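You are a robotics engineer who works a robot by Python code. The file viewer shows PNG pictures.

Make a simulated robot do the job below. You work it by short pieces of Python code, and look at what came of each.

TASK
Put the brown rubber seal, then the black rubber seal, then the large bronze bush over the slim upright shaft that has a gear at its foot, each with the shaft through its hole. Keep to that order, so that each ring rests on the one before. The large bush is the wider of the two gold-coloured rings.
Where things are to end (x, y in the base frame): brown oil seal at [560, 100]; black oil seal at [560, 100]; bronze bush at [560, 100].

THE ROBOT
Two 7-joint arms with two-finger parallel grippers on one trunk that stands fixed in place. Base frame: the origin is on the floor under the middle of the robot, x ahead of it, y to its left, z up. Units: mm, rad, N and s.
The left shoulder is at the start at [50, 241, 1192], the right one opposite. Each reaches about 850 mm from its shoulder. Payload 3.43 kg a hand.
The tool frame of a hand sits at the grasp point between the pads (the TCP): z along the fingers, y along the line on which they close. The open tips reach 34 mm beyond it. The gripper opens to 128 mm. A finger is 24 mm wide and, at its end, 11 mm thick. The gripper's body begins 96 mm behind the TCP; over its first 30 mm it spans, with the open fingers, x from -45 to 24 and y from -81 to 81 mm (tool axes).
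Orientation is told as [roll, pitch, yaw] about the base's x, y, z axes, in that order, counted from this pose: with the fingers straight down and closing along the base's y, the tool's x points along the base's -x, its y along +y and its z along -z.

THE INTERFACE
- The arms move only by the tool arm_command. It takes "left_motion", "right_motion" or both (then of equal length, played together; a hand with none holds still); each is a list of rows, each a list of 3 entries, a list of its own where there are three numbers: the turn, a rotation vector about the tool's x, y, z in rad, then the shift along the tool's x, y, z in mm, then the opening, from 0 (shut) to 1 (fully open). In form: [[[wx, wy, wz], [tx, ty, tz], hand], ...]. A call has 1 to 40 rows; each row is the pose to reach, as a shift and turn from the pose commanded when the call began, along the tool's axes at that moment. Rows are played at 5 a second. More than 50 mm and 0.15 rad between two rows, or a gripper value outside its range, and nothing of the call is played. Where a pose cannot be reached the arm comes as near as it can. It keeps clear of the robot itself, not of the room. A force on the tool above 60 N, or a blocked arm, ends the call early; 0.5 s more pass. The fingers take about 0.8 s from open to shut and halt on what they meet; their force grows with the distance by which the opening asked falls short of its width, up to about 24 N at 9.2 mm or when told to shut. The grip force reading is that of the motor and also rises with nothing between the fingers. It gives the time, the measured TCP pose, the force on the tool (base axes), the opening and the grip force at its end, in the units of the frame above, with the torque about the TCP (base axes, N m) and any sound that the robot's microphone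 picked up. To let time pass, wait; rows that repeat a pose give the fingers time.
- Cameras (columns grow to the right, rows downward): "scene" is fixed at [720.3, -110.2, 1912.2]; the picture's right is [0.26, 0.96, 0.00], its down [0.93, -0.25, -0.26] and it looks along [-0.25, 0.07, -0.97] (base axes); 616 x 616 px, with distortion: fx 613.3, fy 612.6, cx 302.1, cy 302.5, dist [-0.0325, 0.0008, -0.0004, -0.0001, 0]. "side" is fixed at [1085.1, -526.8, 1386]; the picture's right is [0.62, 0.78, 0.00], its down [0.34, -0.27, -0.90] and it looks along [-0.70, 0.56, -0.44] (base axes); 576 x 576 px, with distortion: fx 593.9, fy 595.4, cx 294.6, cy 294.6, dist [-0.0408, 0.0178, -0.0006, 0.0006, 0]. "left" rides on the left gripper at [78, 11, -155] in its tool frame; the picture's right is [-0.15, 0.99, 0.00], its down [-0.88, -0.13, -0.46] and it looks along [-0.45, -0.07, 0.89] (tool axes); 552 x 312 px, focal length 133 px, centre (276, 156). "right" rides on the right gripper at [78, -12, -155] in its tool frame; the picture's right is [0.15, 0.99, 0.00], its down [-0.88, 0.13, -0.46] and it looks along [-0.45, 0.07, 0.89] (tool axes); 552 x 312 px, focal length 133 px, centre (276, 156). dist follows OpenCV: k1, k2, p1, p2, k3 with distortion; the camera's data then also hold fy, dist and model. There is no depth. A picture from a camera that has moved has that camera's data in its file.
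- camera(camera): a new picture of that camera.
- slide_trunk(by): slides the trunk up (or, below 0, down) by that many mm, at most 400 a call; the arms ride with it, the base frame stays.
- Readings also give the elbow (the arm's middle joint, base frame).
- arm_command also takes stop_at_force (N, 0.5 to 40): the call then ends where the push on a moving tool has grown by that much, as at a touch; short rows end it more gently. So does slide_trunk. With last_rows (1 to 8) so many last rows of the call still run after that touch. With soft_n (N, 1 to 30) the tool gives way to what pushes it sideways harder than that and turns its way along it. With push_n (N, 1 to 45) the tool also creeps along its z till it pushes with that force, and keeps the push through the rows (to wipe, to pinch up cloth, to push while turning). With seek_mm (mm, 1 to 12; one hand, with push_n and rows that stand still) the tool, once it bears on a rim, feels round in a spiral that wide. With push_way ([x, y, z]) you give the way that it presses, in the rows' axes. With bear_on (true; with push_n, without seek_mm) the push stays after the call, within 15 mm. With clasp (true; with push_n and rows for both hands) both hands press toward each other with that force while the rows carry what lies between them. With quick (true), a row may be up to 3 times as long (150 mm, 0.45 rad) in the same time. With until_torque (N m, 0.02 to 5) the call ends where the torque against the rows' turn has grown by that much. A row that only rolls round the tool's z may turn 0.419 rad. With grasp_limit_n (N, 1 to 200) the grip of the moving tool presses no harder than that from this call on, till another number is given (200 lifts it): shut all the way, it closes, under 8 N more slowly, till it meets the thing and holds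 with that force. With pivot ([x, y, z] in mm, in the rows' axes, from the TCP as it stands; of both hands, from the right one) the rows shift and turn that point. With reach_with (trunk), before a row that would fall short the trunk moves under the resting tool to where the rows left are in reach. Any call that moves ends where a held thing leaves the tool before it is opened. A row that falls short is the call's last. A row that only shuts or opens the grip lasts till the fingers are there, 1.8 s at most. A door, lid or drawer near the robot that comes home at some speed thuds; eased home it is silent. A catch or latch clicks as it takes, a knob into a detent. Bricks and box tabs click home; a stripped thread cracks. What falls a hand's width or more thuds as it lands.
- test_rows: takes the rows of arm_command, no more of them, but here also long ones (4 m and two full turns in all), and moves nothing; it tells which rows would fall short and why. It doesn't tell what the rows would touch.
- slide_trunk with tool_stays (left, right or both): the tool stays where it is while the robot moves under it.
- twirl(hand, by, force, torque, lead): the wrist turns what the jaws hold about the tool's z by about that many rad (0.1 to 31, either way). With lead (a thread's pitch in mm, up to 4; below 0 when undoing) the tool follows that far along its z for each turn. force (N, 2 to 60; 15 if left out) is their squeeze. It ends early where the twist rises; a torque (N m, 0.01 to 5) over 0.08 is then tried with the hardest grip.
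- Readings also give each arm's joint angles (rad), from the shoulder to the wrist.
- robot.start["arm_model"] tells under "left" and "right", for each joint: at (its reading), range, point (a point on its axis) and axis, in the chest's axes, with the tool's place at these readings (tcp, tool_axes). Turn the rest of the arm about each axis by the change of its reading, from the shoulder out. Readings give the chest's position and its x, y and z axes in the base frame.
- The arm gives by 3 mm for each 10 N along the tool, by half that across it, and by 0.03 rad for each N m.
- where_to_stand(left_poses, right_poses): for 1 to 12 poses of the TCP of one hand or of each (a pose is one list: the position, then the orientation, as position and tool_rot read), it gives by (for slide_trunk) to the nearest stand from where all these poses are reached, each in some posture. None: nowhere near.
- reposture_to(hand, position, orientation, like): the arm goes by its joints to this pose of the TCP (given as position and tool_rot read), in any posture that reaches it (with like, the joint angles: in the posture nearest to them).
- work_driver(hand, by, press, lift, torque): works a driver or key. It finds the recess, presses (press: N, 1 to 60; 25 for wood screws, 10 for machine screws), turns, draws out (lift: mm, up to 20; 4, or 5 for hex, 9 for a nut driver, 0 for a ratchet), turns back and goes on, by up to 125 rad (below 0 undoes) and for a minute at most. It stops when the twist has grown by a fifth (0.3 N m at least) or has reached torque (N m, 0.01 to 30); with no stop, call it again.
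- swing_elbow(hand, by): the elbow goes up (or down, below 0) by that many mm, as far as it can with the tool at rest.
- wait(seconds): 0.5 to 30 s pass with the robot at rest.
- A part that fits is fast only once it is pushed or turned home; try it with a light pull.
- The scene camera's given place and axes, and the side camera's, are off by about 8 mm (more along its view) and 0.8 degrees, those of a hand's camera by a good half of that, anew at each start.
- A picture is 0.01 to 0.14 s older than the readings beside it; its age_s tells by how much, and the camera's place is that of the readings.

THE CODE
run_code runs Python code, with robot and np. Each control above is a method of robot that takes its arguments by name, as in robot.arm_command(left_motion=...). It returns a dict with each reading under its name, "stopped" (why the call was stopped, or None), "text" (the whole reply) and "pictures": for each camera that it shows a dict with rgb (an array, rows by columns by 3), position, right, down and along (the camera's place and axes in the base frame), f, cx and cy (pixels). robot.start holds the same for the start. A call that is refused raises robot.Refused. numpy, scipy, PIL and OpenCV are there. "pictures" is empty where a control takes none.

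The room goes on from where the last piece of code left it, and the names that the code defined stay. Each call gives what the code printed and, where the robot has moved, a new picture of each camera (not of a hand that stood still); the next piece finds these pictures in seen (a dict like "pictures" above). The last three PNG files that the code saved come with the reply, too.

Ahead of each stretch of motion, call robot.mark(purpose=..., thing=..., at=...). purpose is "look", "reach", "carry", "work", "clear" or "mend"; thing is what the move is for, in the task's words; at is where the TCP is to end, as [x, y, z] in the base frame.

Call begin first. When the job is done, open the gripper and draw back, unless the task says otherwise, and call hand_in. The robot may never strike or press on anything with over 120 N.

Request:
begin()

```text
The code runs in /workdir/runs/start0.
t: 0.0
left_position: [398.8, 187.8, 1224.1]
left_tool_rot: [-0.002, 0.0, 0.002]
left_wrist_force: [0.1, 1.2, 0.0]
left_moment: [0.0, -0.04, 0.01]
left_finger_gap: 128.2
left_grasp_force: 0.0
left_joint angles: [2.112, 0.689, -1.415, 1.66, -1.07, 2.002, -2.025]
left_elbow: [261.1, 424.7, 1322.2]
right_position: [329.1, -174.4, 1206.2]
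right_tool_rot: [0.002, -0.002, -0.003]
right_wrist_force: [0.6, -0.2, -0.2]
right_moment: [-0.02, -0.01, 0.01]
right_finger_gap: 128.0
right_grasp_force: 0.0
right_joint angles: [2.028, 0.733, -1.234, 1.93, -0.976, 2.005, -1.749]
right_elbow: [262.7, -433.6, 1303.2]
trunk travel left (down, up): [-363.0, 38.0]
chest position: [-0.0, -0.3, 1192.9]
chest axes: [[1.0, 0.0, 0.0], [0.0, 1.0, 0.0], [0.0, 0.0, 1.0]]
at 0 s; pictures: scene, right, left, side
```

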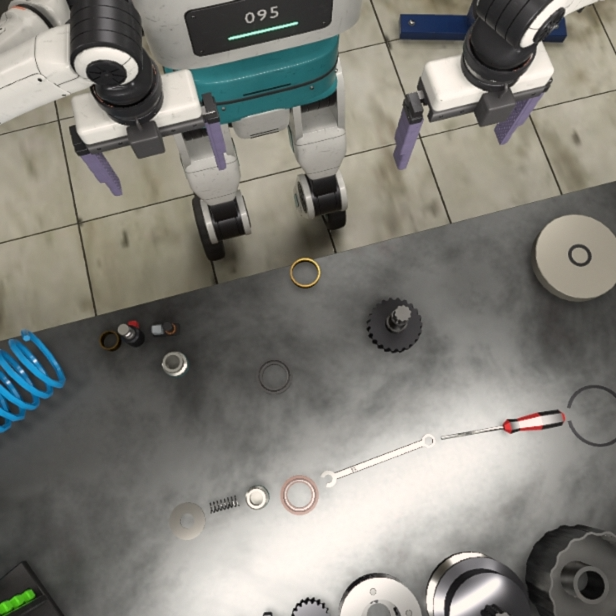

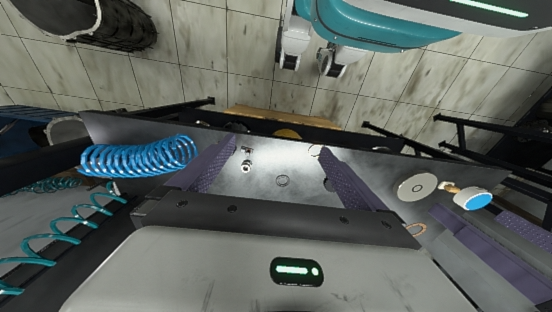

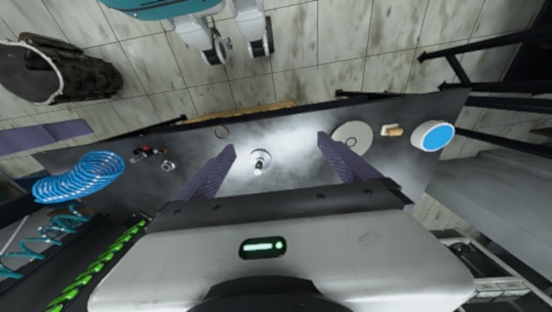

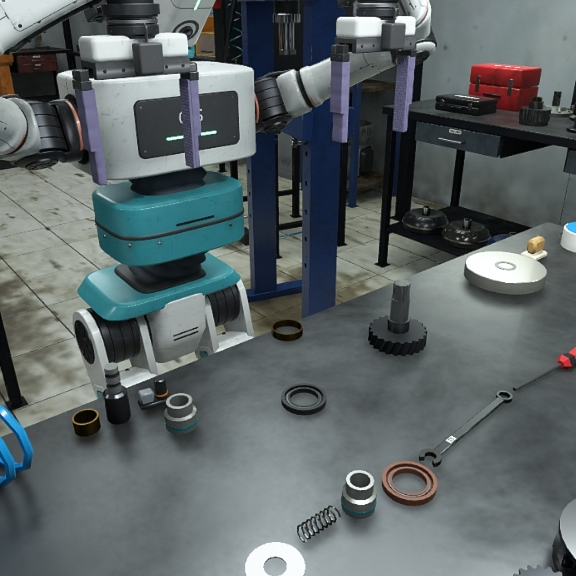

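```python
import cv2
from PIL import Image
S=robot.start
print(S.keys())
P=S['pictures']
for k,p in P.items():
    print(k,{a:(b if a!='rgb' else b.shape) for a,b in p.items()})
def crop(p,x0,y0,x1,y1,s,name=None):
    im=Image.fromarray(p['rgb']).crop((x0,y0,x1,y1)).resize(((x1-x0)*s,(y1-y0)*s),Image.BICUBIC)
    if name: im.save(name)
    return im
crop(P['scene'],230,230,450,410,5,'a.png')
crop(P['side'],250,260,470,440,5,'b.png')
crop(P['side'],320,430,470,540,7,'c.png')
print(S['arm_model'])
```

```text
dict_keys(['stopped', 'text', 't', 'left_position', 'left_tool_rot', 'left_wrist_force', 'left_moment', 'left_finger_gap', 'left_grasp_force', 'left_joint angles', 'left_elbow', 'right_position', 'right_tool_rot', 'right_wrist_force', 'right_moment', 'right_finger_gap', 'right_grasp_force', 'right_joint angles', 'right_elbow', 'trunk travel left (down, up)', 'chest position', 'chest axes', 'pictures', 'arm_model'])
scene {'position': array([ 720.3, -110.2, 1912.2]), 'right': array([0.2623, 0.965 , 0.    ]), 'down': array([ 0.9321, -0.2534, -0.2588]), 'along': array([-0.2497,  0.0679, -0.9659]), 'f': 613.3, 'cx': 302.1, 'cy': 302.5, 'fy': 612.6, 'dist': array([-0.0325,  0.0008, -0.0004, -0.0001,  0.    ]), 'model': 'radial', 'age_s': 0.05, 'rgb': (616, 616, 3)}
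right {'position': array([ 250.8, -185.4, 1360.5]), 'right': array([-0.1455,  0.9893,  0.0024]), 'down': array([0.8804, 0.1284, 0.4566]), 'along': array([ 0.4514,  0.0686, -0.8897]), 'f': 133.2, 'cx': 276.0, 'cy': 156.0, 'age_s': 0.036, 'rgb': (312, 552, 3)}
left {'position': array([ 319.6,  201.4, 1377.4]), 'right': array([ 0.1446,  0.9895, -0.0033]), 'down': array([ 0.8813, -0.1272,  0.4553]), 'along': array([ 0.45  , -0.0687, -0.8903]), 'f': 133.2, 'cx': 276.0, 'cy': 156.0, 'age_s': 0.027, 'rgb': (312, 552, 3)}
side {'position': array([1085.1, -526.8, 1386. ]), 'right': array([0.624 , 0.7814, 0.    ]), 'down': array([ 0.342 , -0.2731, -0.8991]), 'along': array([-0.7026,  0.561 , -0.4377]), 'f': 593.9, 'cx': 294.6, 'cy': 294.6, 'fy': 595.4, 'dist': array([-0.0408,  0.0178, -0.0006,  0.0006,  0.    ]), 'model': 'radial', 'age_s': 0.051, 'rgb': (576, 576, 3)}
{'left': {'at': [2.11132, 0.68871, -1.41476, 1.65894, -1.06971, 2.00259, -2.02371], 'range': [[-1.15192, 2.96706], [-0.40143, 2.56563], [-2.56563, 2.56563], [0.03491, 2.51327], [-2.86234, 2.86234], [-2.00713, 2.00713], [-3.00197, 3.00197]], 'point': [[50.0, 176.7, 0.0], [50.0, 241.1, 0.0], [111.6, 300.3, 36.9], [264.4, 422.9, 132.3], [316.6, 355.9, 181.3], [397.9, 189.5, 266.8], [397.9, 189.5, 211.8]], 'axis': [[0.0, -1.0, 0.0], [-0.5146, 0.0, 0.8575], [-0.662, -0.6355, -0.3973], [0.593, -0.1199, -0.7963], [-0.3983, 0.8157, -0.4195], [0.8986, 0.4387, -0.0002], [-0.0003, 0.001, 1.0]], 'slides': [False, False, False, False, False, False, False], 'tcp': [398.0, 189.3, 30.8], 'tool_axes': [[-1.0, -0.0012, -0.0003], [-0.0012, 1.0, -0.001], [0.0003, -0.001, -1.0]]}, 'right': {'at': [2.02737, 0.73374, -1.23412, 1.92946, -0.97581, 2.00591, -1.7483], 'range': [[-1.15192, 2.96706], [-0.40143, 2.56563], [-2.56563, 2.56563], [0.03491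, 2.51327], [-2.86234, 2.86234], [-2.00713, 2.00713], [-3.00197, 3.00197]], 'point': [[50.0, -176.8, 0.0], [50.0, -241.2, 0.0], [112.0, -303.4, 30.5], [265.1, -434.7, 113.0], [296.0, -356.7, 163.8], [328.8, -174.9, 250.3], [328.8, -174.8, 195.3]], 'axis': [[0.0, -1.0, 0.0], [0.4408, 0.0, -0.8976], [0.6667, -0.6696, 0.3274], [-0.6147, -0.2454, 0.7496], [0.1607, 0.8915, 0.4236], [-0.9841, 0.1779, -0.0009], [0.0013, 0.0022, -1.0]], 'slides': [False, False, False, False, False, False, False], 'tcp': [329.1, -174.4, 14.3], 'tool_axes': [[-1.0, 0.0014, -0.0013], [0.0014, 1.0, 0.0022], [0.0013, 0.0022, -1.0]]}}
at 0 s; pictures: a.png, b.png, c.png
```

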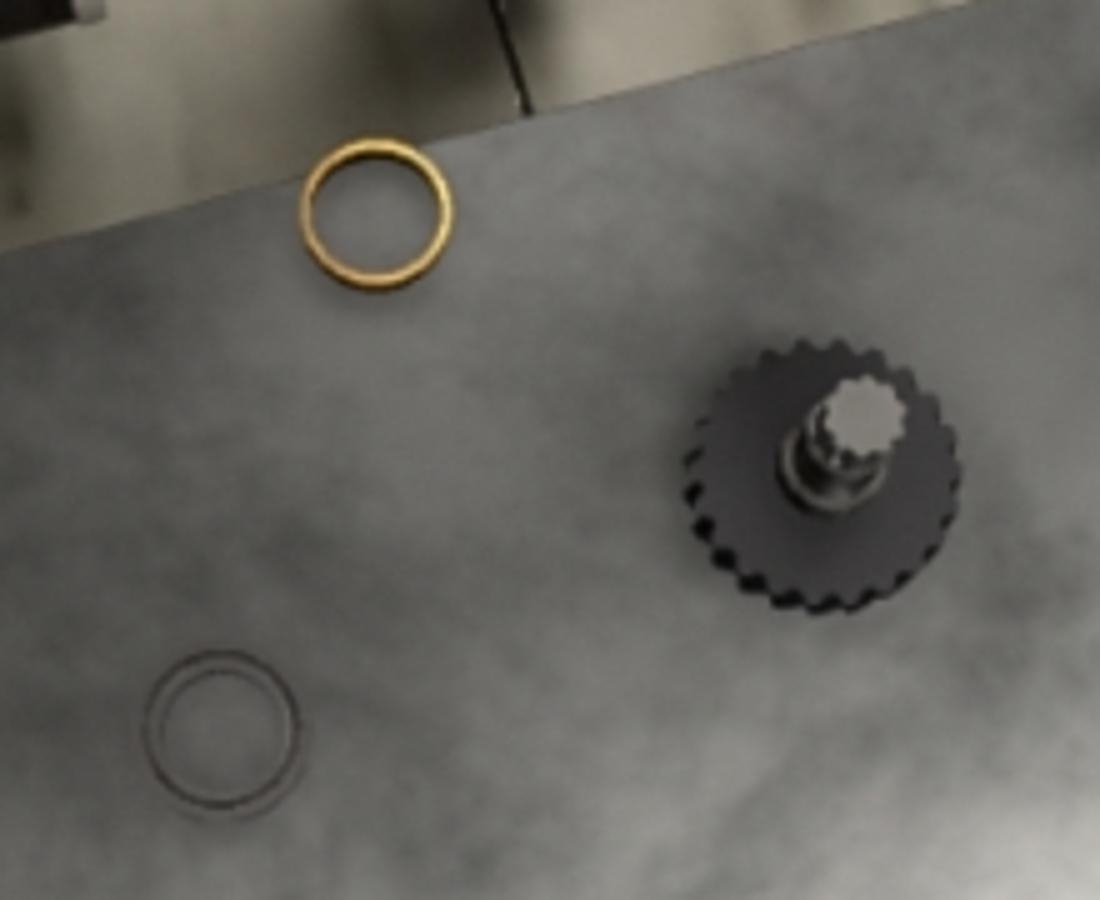

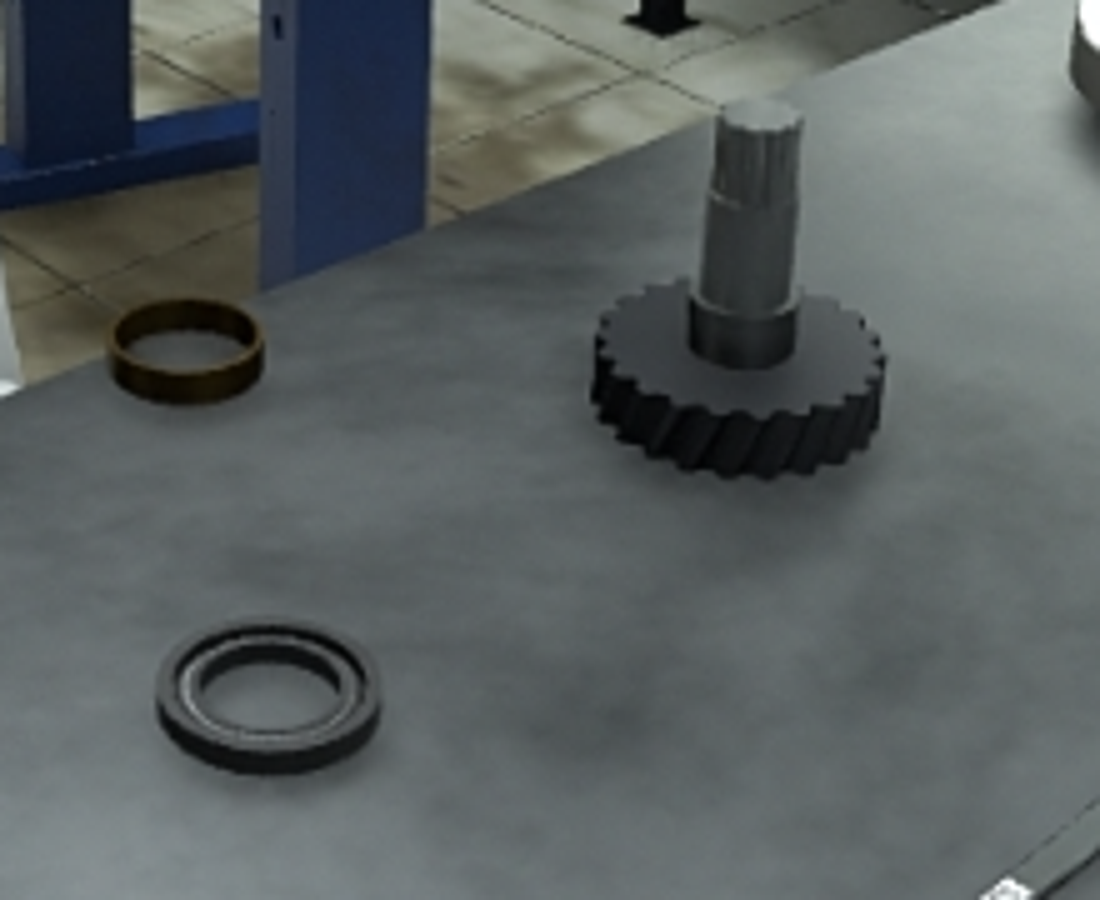

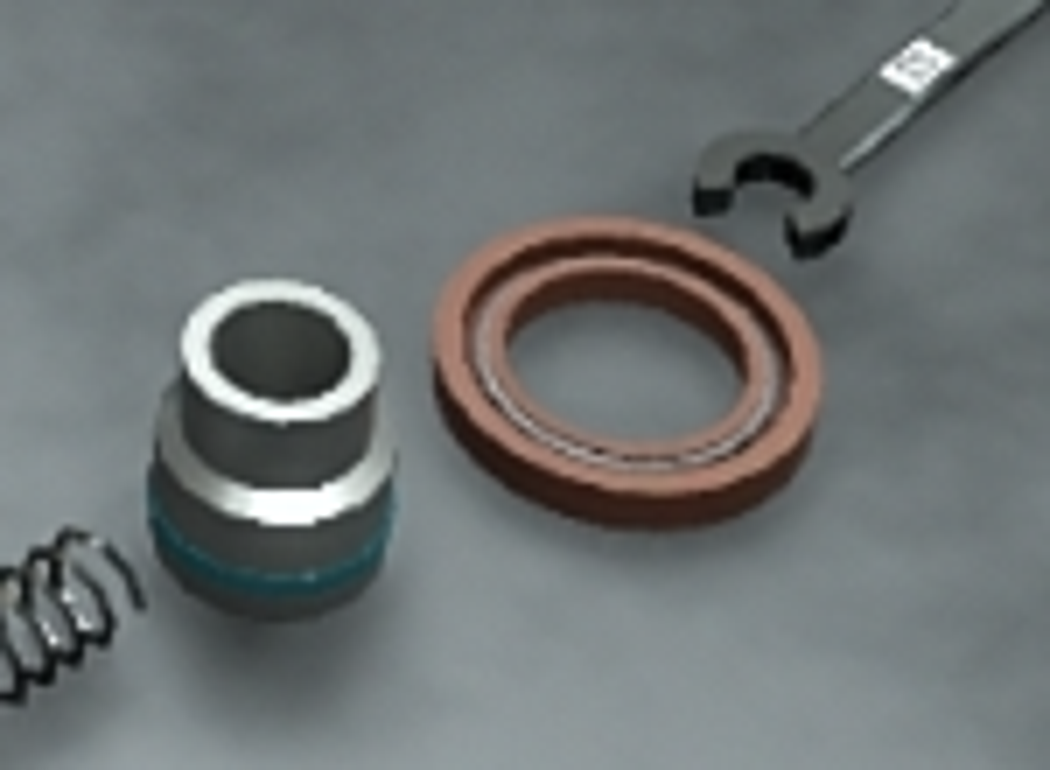

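```python
from scipy.spatial.transform import Rotation as Rot
from scipy.optimize import least_squares
def KD(p):
    K=np.array([[p['f'],0,p['cx']],[0,p.get('fy',p['f']),p['cy']],[0,0,1.]])
    return K,np.array(p.get('dist',np.zeros(5)),float)
def Rc(p): return np.array([p['right'],p['down'],p['along']]).T
def ray(p,uv):
    K,D=KD(p)
    n=cv2.undistortPoints(np.array([[uv]],float),K,D)[0,0]
    d=Rc(p)@np.array([n[0],n[1],1]); return d/np.linalg.norm(d)
def proj(p,X):
    K,D=KD(p)
    X=np.atleast_2d(np.array(X,float))
    Xc=(X-p['position'])@Rc(p)
    return cv2.projectPoints(Xc,np.zeros(3),np.zeros(3),K,D)[0][:,0]
def onz(p,uv,z):
    d=ray(p,uv); return p['position']+d*(z-p['position'][2])/d[2]
def tri(obs):
    A=np.zeros((3,3));b=np.zeros(3)
    for p,uv in obs:
        d=ray(p,uv);M=np.eye(3)-np.outer(d,d);A+=M;b+=M@p['position']
    X=np.linalg.solve(A,b)
    return X,[np.round(proj(p,X)[0]-uv,1) for p,uv in obs]
def cp(x0,y0,s,x,y): return (x0+x/s-0.5,y0+y/s-0.5)
sc,sd=P['scene'],P['side']
pts={'bush':(cp(230,230,5,377,213),cp(250,260,5,186,337)),
'black':(cp(230,230,5,222,729),cp(250,260,5,269,686)),
'top':(cp(230,230,5,866,415),cp(250,260,5,761,113)),
'gear':(cp(230,230,5,826,470),cp(250,260,5,741,347)),
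'brown':((299.5,494.5),cp(320,430,7,628,354)),
}
for k,(a,b) in pts.items(): print(k,tri([(sc,a),(sd,b)]))
crop(P['scene'],220,440,380,550,7,'a.png')
crop(P['left'],190,100,330,200,8,'b.png')
crop(P['right'],220,120,360,220,8,'c.png')
```

```text
bush (array([417.7852924 , -17.681811  , 920.65798374]), [array([3.1, 1.6]), array([-3.6, -0.5])])
black (array([ 573.88883671, -112.08713303,  914.14369821]), [array([3.6, 2. ]), array([-4.9, -0.7])])
top (array([ 547.79938685,   99.99783127, 1012.6550083 ]), [array([3.6, 2.4]), array([-4.4, -0.3])])
gear (array([546.63931945, 100.58262939, 931.74738072]), [array([3.7, 2.4]), array([-4.6, -0.4])])
brown (array([ 767.16923167, -120.2697179 ,  913.55281912]), [array([4.2, 3.3]), array([-7.5, -1. ])])
at 0 s; pictures: a.png, b.png, c.png
```

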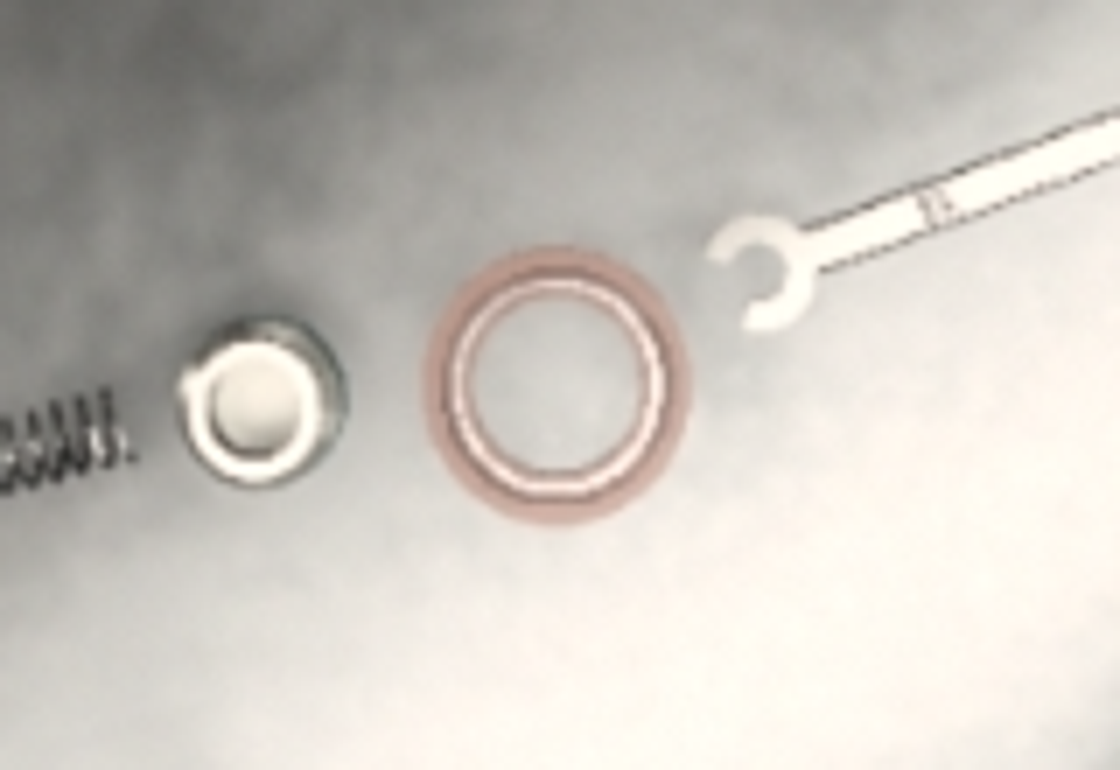

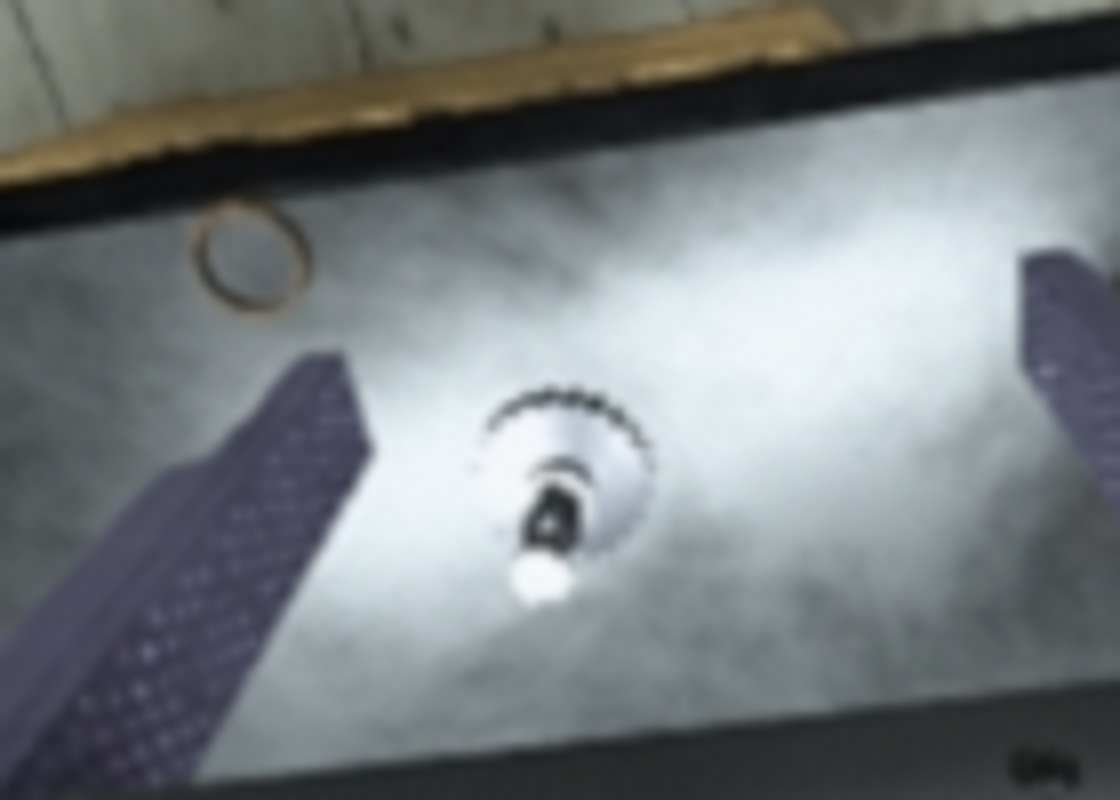

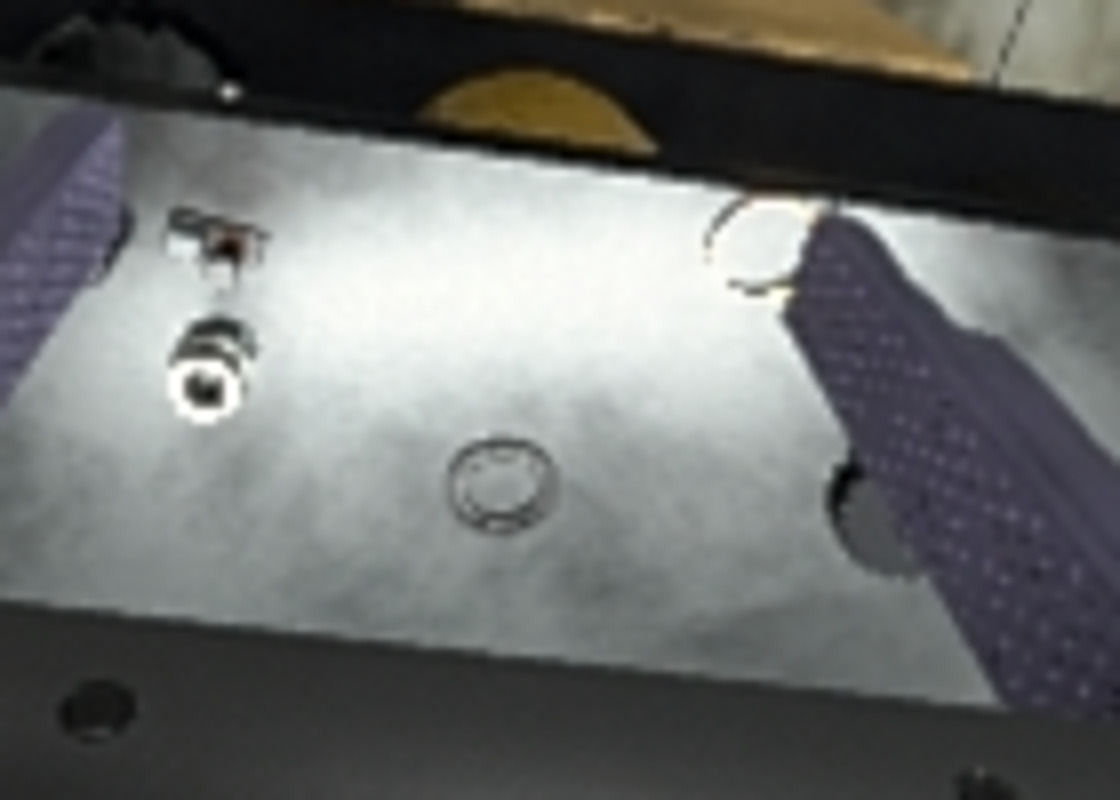

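```python
def multi(items,name):
    ims=[crop(*i) for i in items]
    W=sum(i.width for i in ims);H=max(i.height for i in ims)
    o=Image.new('RGB',(W,H));x=0
    for i in ims: o.paste(i,(x,0));x+=i.width
    o.save(name)
crop(sc,60,70,240,210,6,'a.png')
crop(sc,380,40,560,180,6,'b.png')
crop(sd,60,20,440,200,4,'c.png')
```

```text
at 0 s; pictures: a.png, b.png, c.png
```

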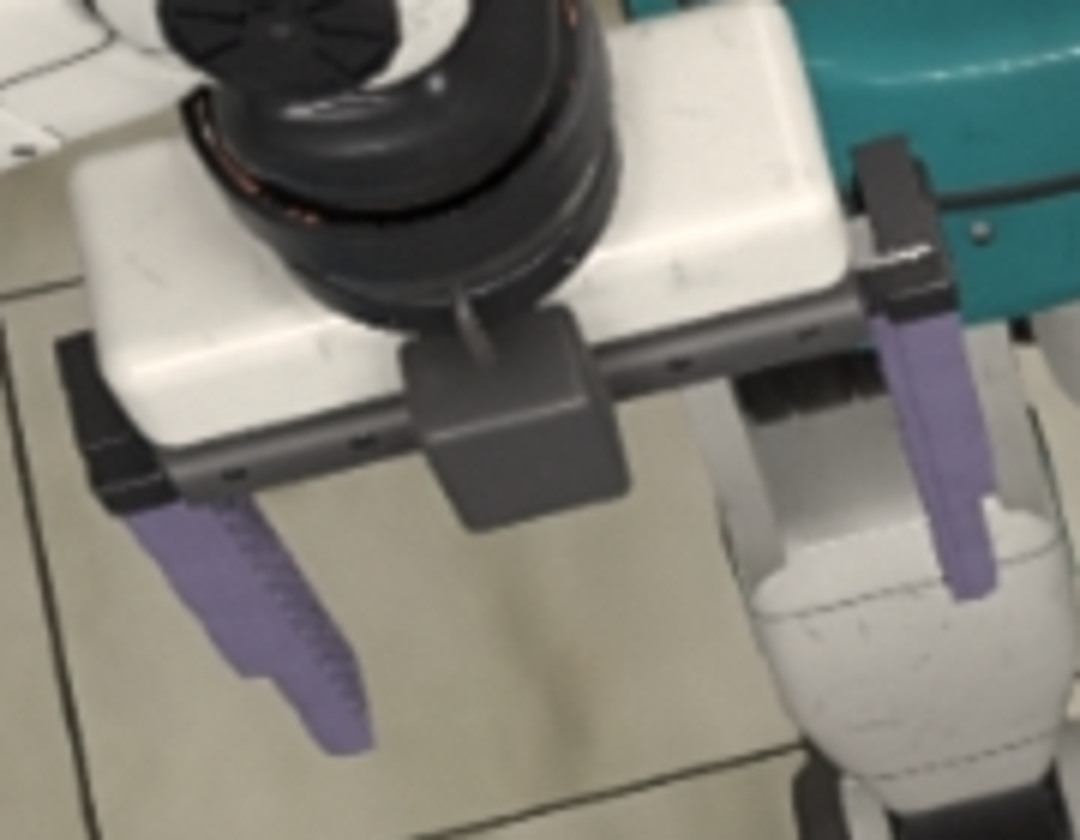

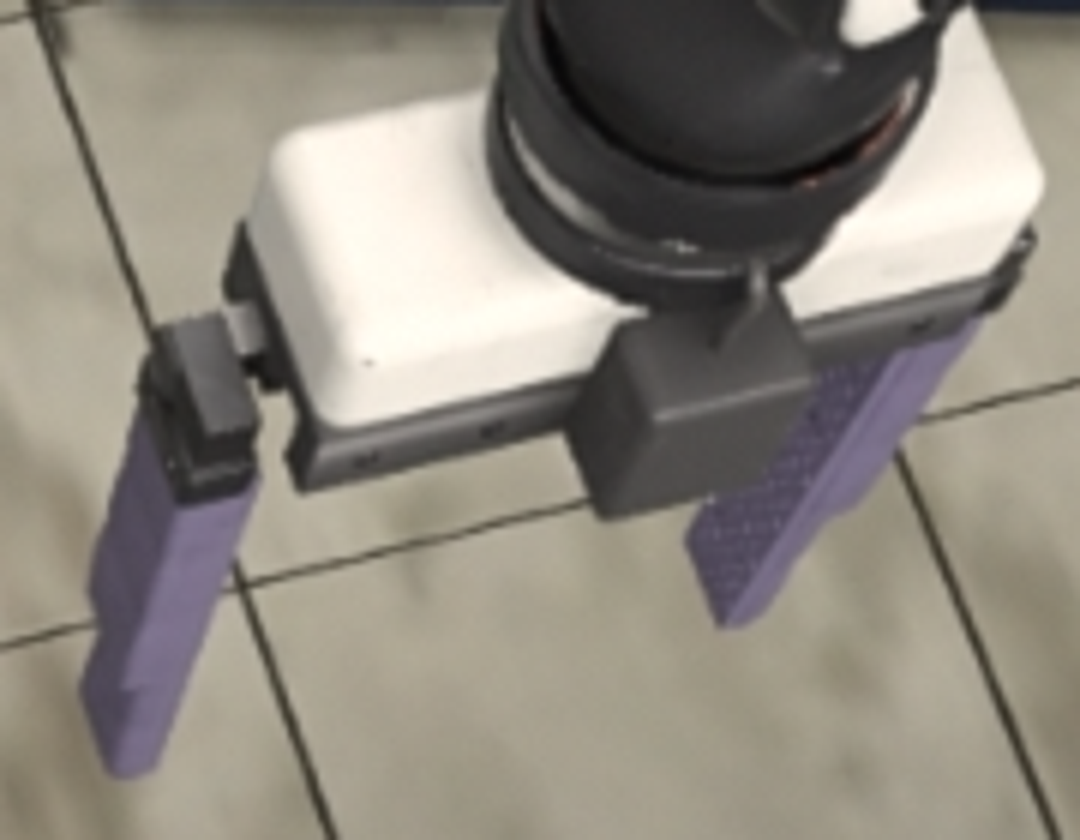

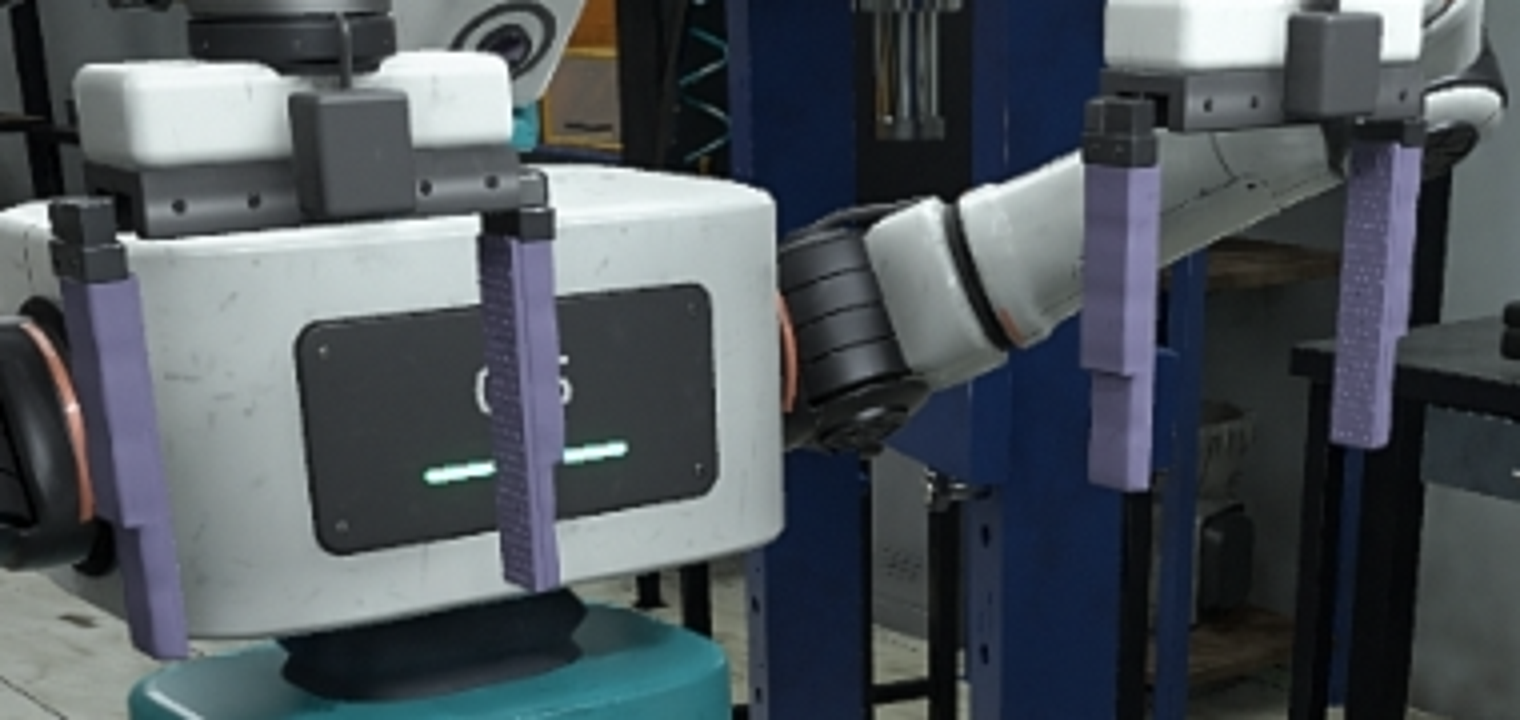

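```python
crop(P['left'],110,90,470,230,4,'a.png')
crop(P['right'],150,110,510,250,4,'b.png')
multi([(sc,85,305,205,395,6),(sd,60,355,210,445,5)],'c.png')
```

```text
at 0 s; pictures: a.png, b.png, c.png
```

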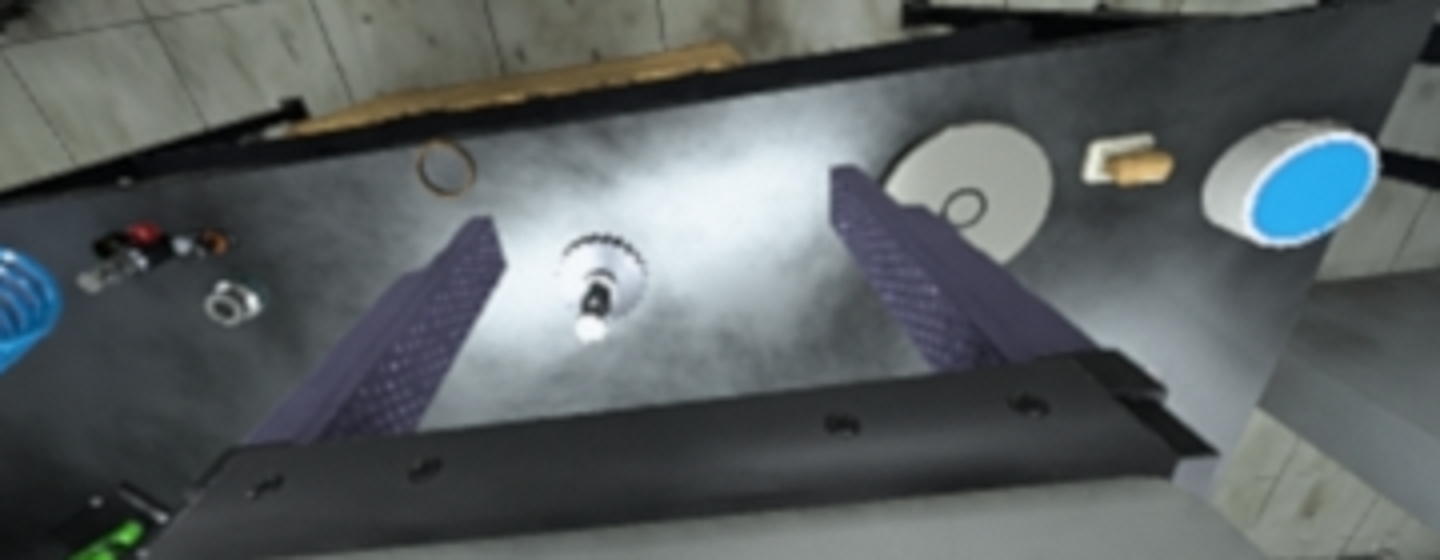

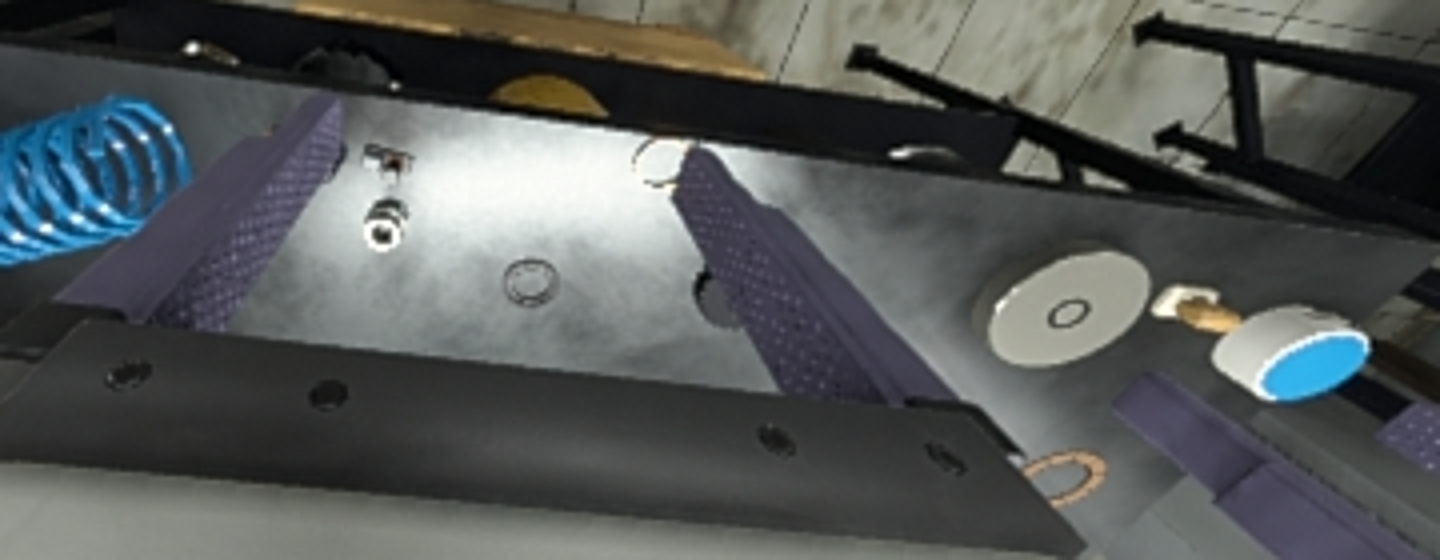

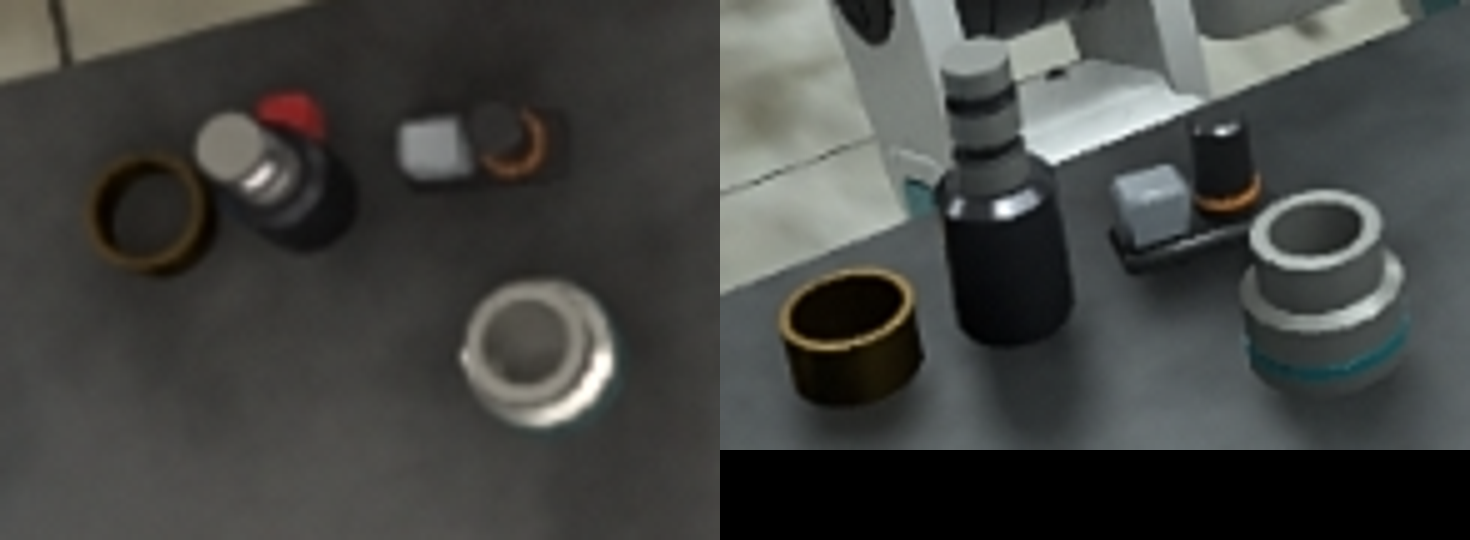

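```python
R0=np.diag([-1.,1,-1])
def Rtool(rpy): return Rot.from_euler('xyz',rpy).as_matrix()@R0
def pose(r,h): return np.array(r[h+'_position'],float),Rtool(r[h+'_tool_rot'])
def corr(p,c):
    q=dict(p);R=Rc(p);U,_,V=np.linalg.svd(R);R=U@V
    q['position']=p['position']+R@c[:3]
    R2=R@Rot.from_rotvec(c[3:]).as_matrix()
    q['right'],q['down'],q['along']=R2.T
    return q
CAMS=['scene','side','left','right']
OBS=[] # (cam,pic,name,uv,toolpose or None,sigma)
def add(cam,pic,name,uv,tp=None,s=0.5): OBS.append((cam,{k:v for k,v in pic.items() if k!='rgb'},name,np.array(uv,float),tp,s))
lp,rp=P['left'],P['right']
for k,(a,b) in pts.items(): add('scene',sc,k,a if k!='brown' else cp(220,440,7,557,386));add('side',sd,k,b)
add('scene',sc,'sb',cp(85,305,6,146,210));add('side',sd,'sb',cp(60,355,5,847-720,309))
add('scene',sc,'pin',cp(85,305,6,229,147));add('side',sd,'pin',cp(60,355,5,976-720,58))
add('scene',sc,'n1',cp(85,305,6,526,343));add('side',sd,'n1',cp(60,355,5,1316-720,229))
add('scene',sc,'n2',cp(220,440,7,255,403));add('side',sd,'n2',cp(320,430,7,281,350))
add('scene',sc,'oring',(579.5,255),s=1);add('side',sd,'oring',(504.5,265.5),s=1)
add('left',lp,'oring',cp(110,90,4,965,207));add('right',rp,'oring',cp(150,110,4,1067,314))
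add('left',lp,'bush',cp(190,100,8,250,258));add('left',lp,'top',cp(190,100,8,541,578));add('left',lp,'n1',cp(110,90,4,225,307))
add('right',rp,'n1',cp(220,120,8,205,388));add('right',rp,'black',cp(220,120,8,502,486))
TL,TR=pose(S,'left'),pose(S,'right')
for n,a,b in [('f-',(349,752),(171,658)),('f+',(976,598),(545,589)),('s1',(233,474),(179,206)),('s2',(361,442),(254,201)),('s3',(679,364),(426,187)),('s4',(808,332),(491,182))]:
    add('scene',sc,n,cp(60,70,6,*a),TR);add('side',sd,n,cp(60,20,4,*b),TR)
for n,a,b in [('f-',(133,777),(1137,490)),('f+',(741,624),(1378,447)),('s1',(366,460),(1208,104)),('s2',(493,430),(1256,102)),('s4',(923,325),(1404,96))]:
    add('scene',sc,n,cp(380,40,6,*a),TL);add('side',sd,n,cp(60,20,4,*b),TL)
for n,a in [('i-+',(342,353)),('i--',(374,450)),('i++',(1021,257)),('i+-',(1022,362))]: add('left',lp,n,cp(190,100,8,*a),TL,0.7)
for n,a in [('i-+',(122,115)),('i++',(818,215)),('i+-',(783,315))]: add('right',rp,n,cp(220,120,8,*a),TR,0.8)
def toolpts(t):
    sx,y1,y2,sz,w,tz=t
    return {'f-':[-w,-69,tz],'f+':[-w,69,tz],'s1':[sx,-y1,sz],'s2':[sx,-y2,sz],'s3':[sx,y2,sz],'s4':[sx,y1,sz],
     'i-+':[w,-64,tz],'i--':[-w,-64,tz],'i++':[w,64,tz],'i+-':[-w,64,tz]}
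def BA(extra=None,verbose=True):
    names=sorted({o[2] for o in OBS if o[4] is None})
    X0=[tri([(o[1],o[3]) for o in OBS if o[2]==n])[0] for n in names]
    x0=np.r_[np.zeros(24),[-28,55,30,-120,12,34],np.ravel(X0)]
    def un(x): return dict(zip(CAMS,x[:24].reshape(4,6))),x[24:30],dict(zip(names,x[30:].reshape(-1,3)))
    def f(x):
        C,t,W=un(x);T=toolpts(t);r=[]
        for cam,p,n,uv,tp,s in OBS:
            X=W[n] if tp is None else tp[0]+tp[1]@np.array(T[n] if isinstance(n,str) else n)
            r+=list((proj(corr(p,C[cam]),X)[0]-uv)/s)
        for c in CAMS:
            k=1 if c in('scene','side') else .55
            r+=list(C[c]/(k*np.array([5,5,8,.009,.009,.009])))
        r+=[(t[4]-12)/.7,(t[5]-34)/.7]
        r+=list((W['top'][:2]-W['gear'][:2])/.5)
        if extra: r+=list(extra(W))
        return np.array(r)
    s=least_squares(f,x0,x_scale='jac',loss='soft_l1',f_scale=2)
    C,t,W=un(s.x)
    sdv=np.sqrt(np.diag(np.linalg.inv(s.jac.T@s.jac)));_,_,Ws=un(sdv)
    if verbose:
        for c in C: print(c,np.round(C[c][:3],1),np.round(np.degrees(C[c][3:]),2))
        print(np.round(t,1))
        for n in W: print(n,np.round(W[n],1),np.round(Ws[n],1))
        r=f(s.x)
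        print('rms',np.sqrt(np.mean(r**2)),[(o[0],o[2],np.round(r[2*i:2*i+2]*o[5],1)) for i,o in enumerate(OBS) if np.abs(r[2*i:2*i+2]).max()>1.6])
    return C,W
np.set_printoptions(suppress=True)
C,W=BA()
```

```text
scene [6.9 1.2 2.7] [-0.74  0.28  0.12]
side [-5.2  4.   9.8] [0.02 0.66 0.26]
left [ 0.5  3.8 -1. ] [-0.12 -0.04  0.06]
right [-4.8 -2.4  3.1] [-0.22  0.33 -0.05]
[ -23.3   53.3   29.3 -103.9   11.    33.9]
black [ 585.6 -109.3  915.6] [1.1 0.8 1.5]
brown [ 776.2 -119.   915.7] [1.2 0.9 1.8]
bush [431.8 -14.4 921.2] [1.2 0.8 1.4]
gear [558.7 102.9 931. ] [1.  0.8 1.4]
n1 [ 526.3 -258.9  945. ] [1.1 0.7 1.3]
n2 [ 761.2 -182.   943.4] [1.2 0.8 1.8]
oring [528.9 438.  935.7] [1.4 2.  2.3]
pin [ 465.5 -314.6  986.7] [1.2 0.7 1.4]
sb [ 459.7 -354.   926.9] [1.4 0.8 1.5]
top [ 558.7  102.8 1010.4] [0.9 0.7 1.3]
rms 0.5587509026165505 [('side', 'f-', array([ 0.8, -0. ])), ('scene', 'f+', array([-0.9,  0. ]))]
at 0 s; pictures: none, as the robot has not moved
```

```python
from PIL import ImageDraw
def cc(cam,p): return corr(p,C[cam])
def circ(c,r,z=None,n=72):
    a=np.linspace(0,2*np.pi,n);z=c[2] if z is None else z
    return np.c_[c[0]+r*np.cos(a),c[1]+r*np.sin(a),np.full(n,z)]
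def over(p,box,s,curves,name=None,dots=True):
    im=crop(p,*box,s);d=ImageDraw.Draw(im)
    cols=['lime','red','cyan','yellow','magenta','orange']
    for i,cv in enumerate(curves):
        uv=(proj(p,cv)+0.5-np.array(box[:2]))*s
        for u in uv: d.ellipse([u[0]-1,u[1]-1,u[0]+1,u[1]+1],fill=cols[i%6])
    if name: im.save(name)
    return im
SD,SC=cc('side',sd),cc('scene',sc)
def rad(p,c,uvs): return [round(float(np.linalg.norm(onz(p,uv,c[2])[:2]-c[:2])),1) for uv in uvs]
def zlow(p,c,r,uv):
    d=ray(p,uv);o=p['position']
    a=d[:2]@d[:2];b=2*d[:2]@(o[:2]-c[:2]);cc_=(o[:2]-c[:2])@(o[:2]-c[:2])-r*r
    t=(-b-np.sqrt(b*b-4*a*cc_))/2/a
    return (o+t*d)[2]
B=lambda x,y:cp(250,260,5,x,y); Cc=lambda x,y:cp(320,430,7,x,y)
print('brown out',rad(SD,W['brown'],[Cc(433,345),Cc(824,370),Cc(610,215),Cc(650,494)]),'in',rad(SD,W['brown'],[Cc(506,350),Cc(750,365),Cc(620,268),Cc(640,442)]))
print('black out',rad(SD,W['black'],[B(156,690),B(382,690),B(269,618),B(269,755)]),'in',rad(SD,W['black'],[B(197,688),B(342,688),B(269,642),B(269,730)]))
print('bush',rad(SD,W['bush'],[B(107,339),B(265,337),B(186,298),B(186,376)]),rad(SC,W['bush'],[cp(230,230,5,*a) for a in [(299,213),(455,213),(314,213),(440,213)]]))
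print('top',rad(SD,W['top'],[B(718,113),B(804,115)]),'gear',rad(SD,W['gear'],[B(594,345),B(887,355)]))
print(zlow(SD,W['brown'],31,Cc(645,530)),zlow(SD,W['black'],30,B(270,775)),zlow(SD,W['bush'],25,B(186,404)),zlow(SD,W['gear'],45,B(745,478)))
g=W['gear']
over(SD,(350,265,450,365),10,[circ(g,45),circ(g,45,908),circ(g,16.5),circ(g,16.5,950),circ(g,14,985),circ(g,12.5,1010.4)],'a.png')
```

```text
brown out [30.2, 30.0, 31.6, 29.3] in [18.9, 18.7, 19.3, 18.7]
black out [29.8, 29.8, 31.6, 29.5] in [19.0, 19.2, 20.3, 18.9]
bush [25.0, 25.0, 26.0, 24.7] [26.3, 26.2, 21.2, 21.2]
top [12.7, 12.8] gear [44.9, 44.8]
910.1385070850907 909.7023159858272 911.3321677197309 911.502747970769
at 0 s; pictures: a.png
```

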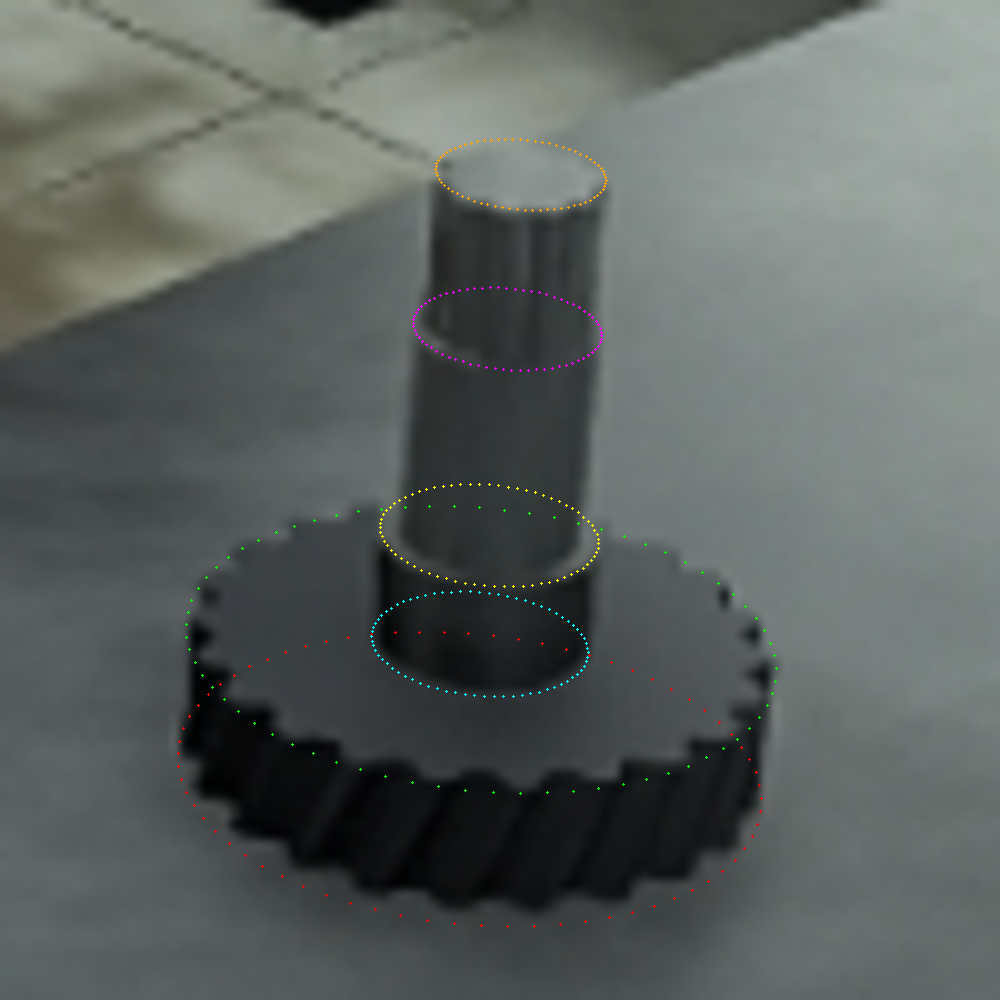

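```python
def ortho(p,c,z,half=80,s=6):
    # x (away) up->down like the scene: columns = y, rows = x
    g=(np.arange(2*half*s)+.5)/s-half
    Y,X=np.meshgrid(g+c[1],g+c[0])
    uv=proj(p,np.c_[X.ravel(),Y.ravel(),np.full(X.size,z)]).reshape(*X.shape,2).astype(np.float32)
    im=Image.fromarray(cv2.remap(p['rgb'],uv[...,0],uv[...,1],cv2.INTER_CUBIC));d=ImageDraw.Draw(im)
    for a in range(-half,half+1,10):
        for b in range(-half,half+1,10):
            d.ellipse([(a+half)*s-1,(b+half)*s-1,(a+half)*s+1,(b+half)*s+1],fill='red' if a==0 or b==0 else 'blue')
    return im
ortho(SC,W['brown'],915,90).save('a.png');ortho(SD,W['brown'],915,90).save('b.png')
def Rg(yaw,tilt): return Rot.from_euler('xyz',[0,-np.radians(tilt),np.radians(yaw)]).as_matrix()@R0
def rpy(R): return Rot.from_matrix(R@R0).as_euler('xyz')
for yaw in (0,10,20):
    for tilt in (25,30,33,36,40,45):
        R=Rg(yaw,tilt);p=np.array([776,-119,910.5])-R@np.array([12,0,34])
        r=robot.where_to_stand(right_poses=[list(p)+list(rpy(R))])
        print(yaw,tilt,np.round(p),r['text'][:200])
```

```text
0 25 [ 773. -119.  946.] by: None
0 30 [ 769. -119.  946.] by: None
0 33 [ 768. -119.  946.] by: None
0 36 [ 766. -119.  945.] by: None
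0 40 [ 763. -119.  944.] by: 0.0
0 45 [ 760. -119.  943.] by: -100.0
10 25 [ 773. -120.  946.] by: None
10 30 [ 769. -120.  946.] by: None
10 33 [ 768. -120.  946.] by: None
10 36 [ 766. -121.  945.] by: None
10 40 [ 764. -121.  944.] by: 0.0
10 45 [ 761. -122.  943.] by: -100.0
20 25 [ 773. -120.  946.] by: None
20 30 [ 770. -121.  946.] by: None
20 33 [ 768. -122.  946.] by: None
20 36 [ 766. -123.  945.] by: None
20 40 [ 764. -123.  944.] by: 0.0
20 45 [ 761. -124.  943.] by: -100.0
at 0 s; pictures: scene, side, a.png, b.png
```

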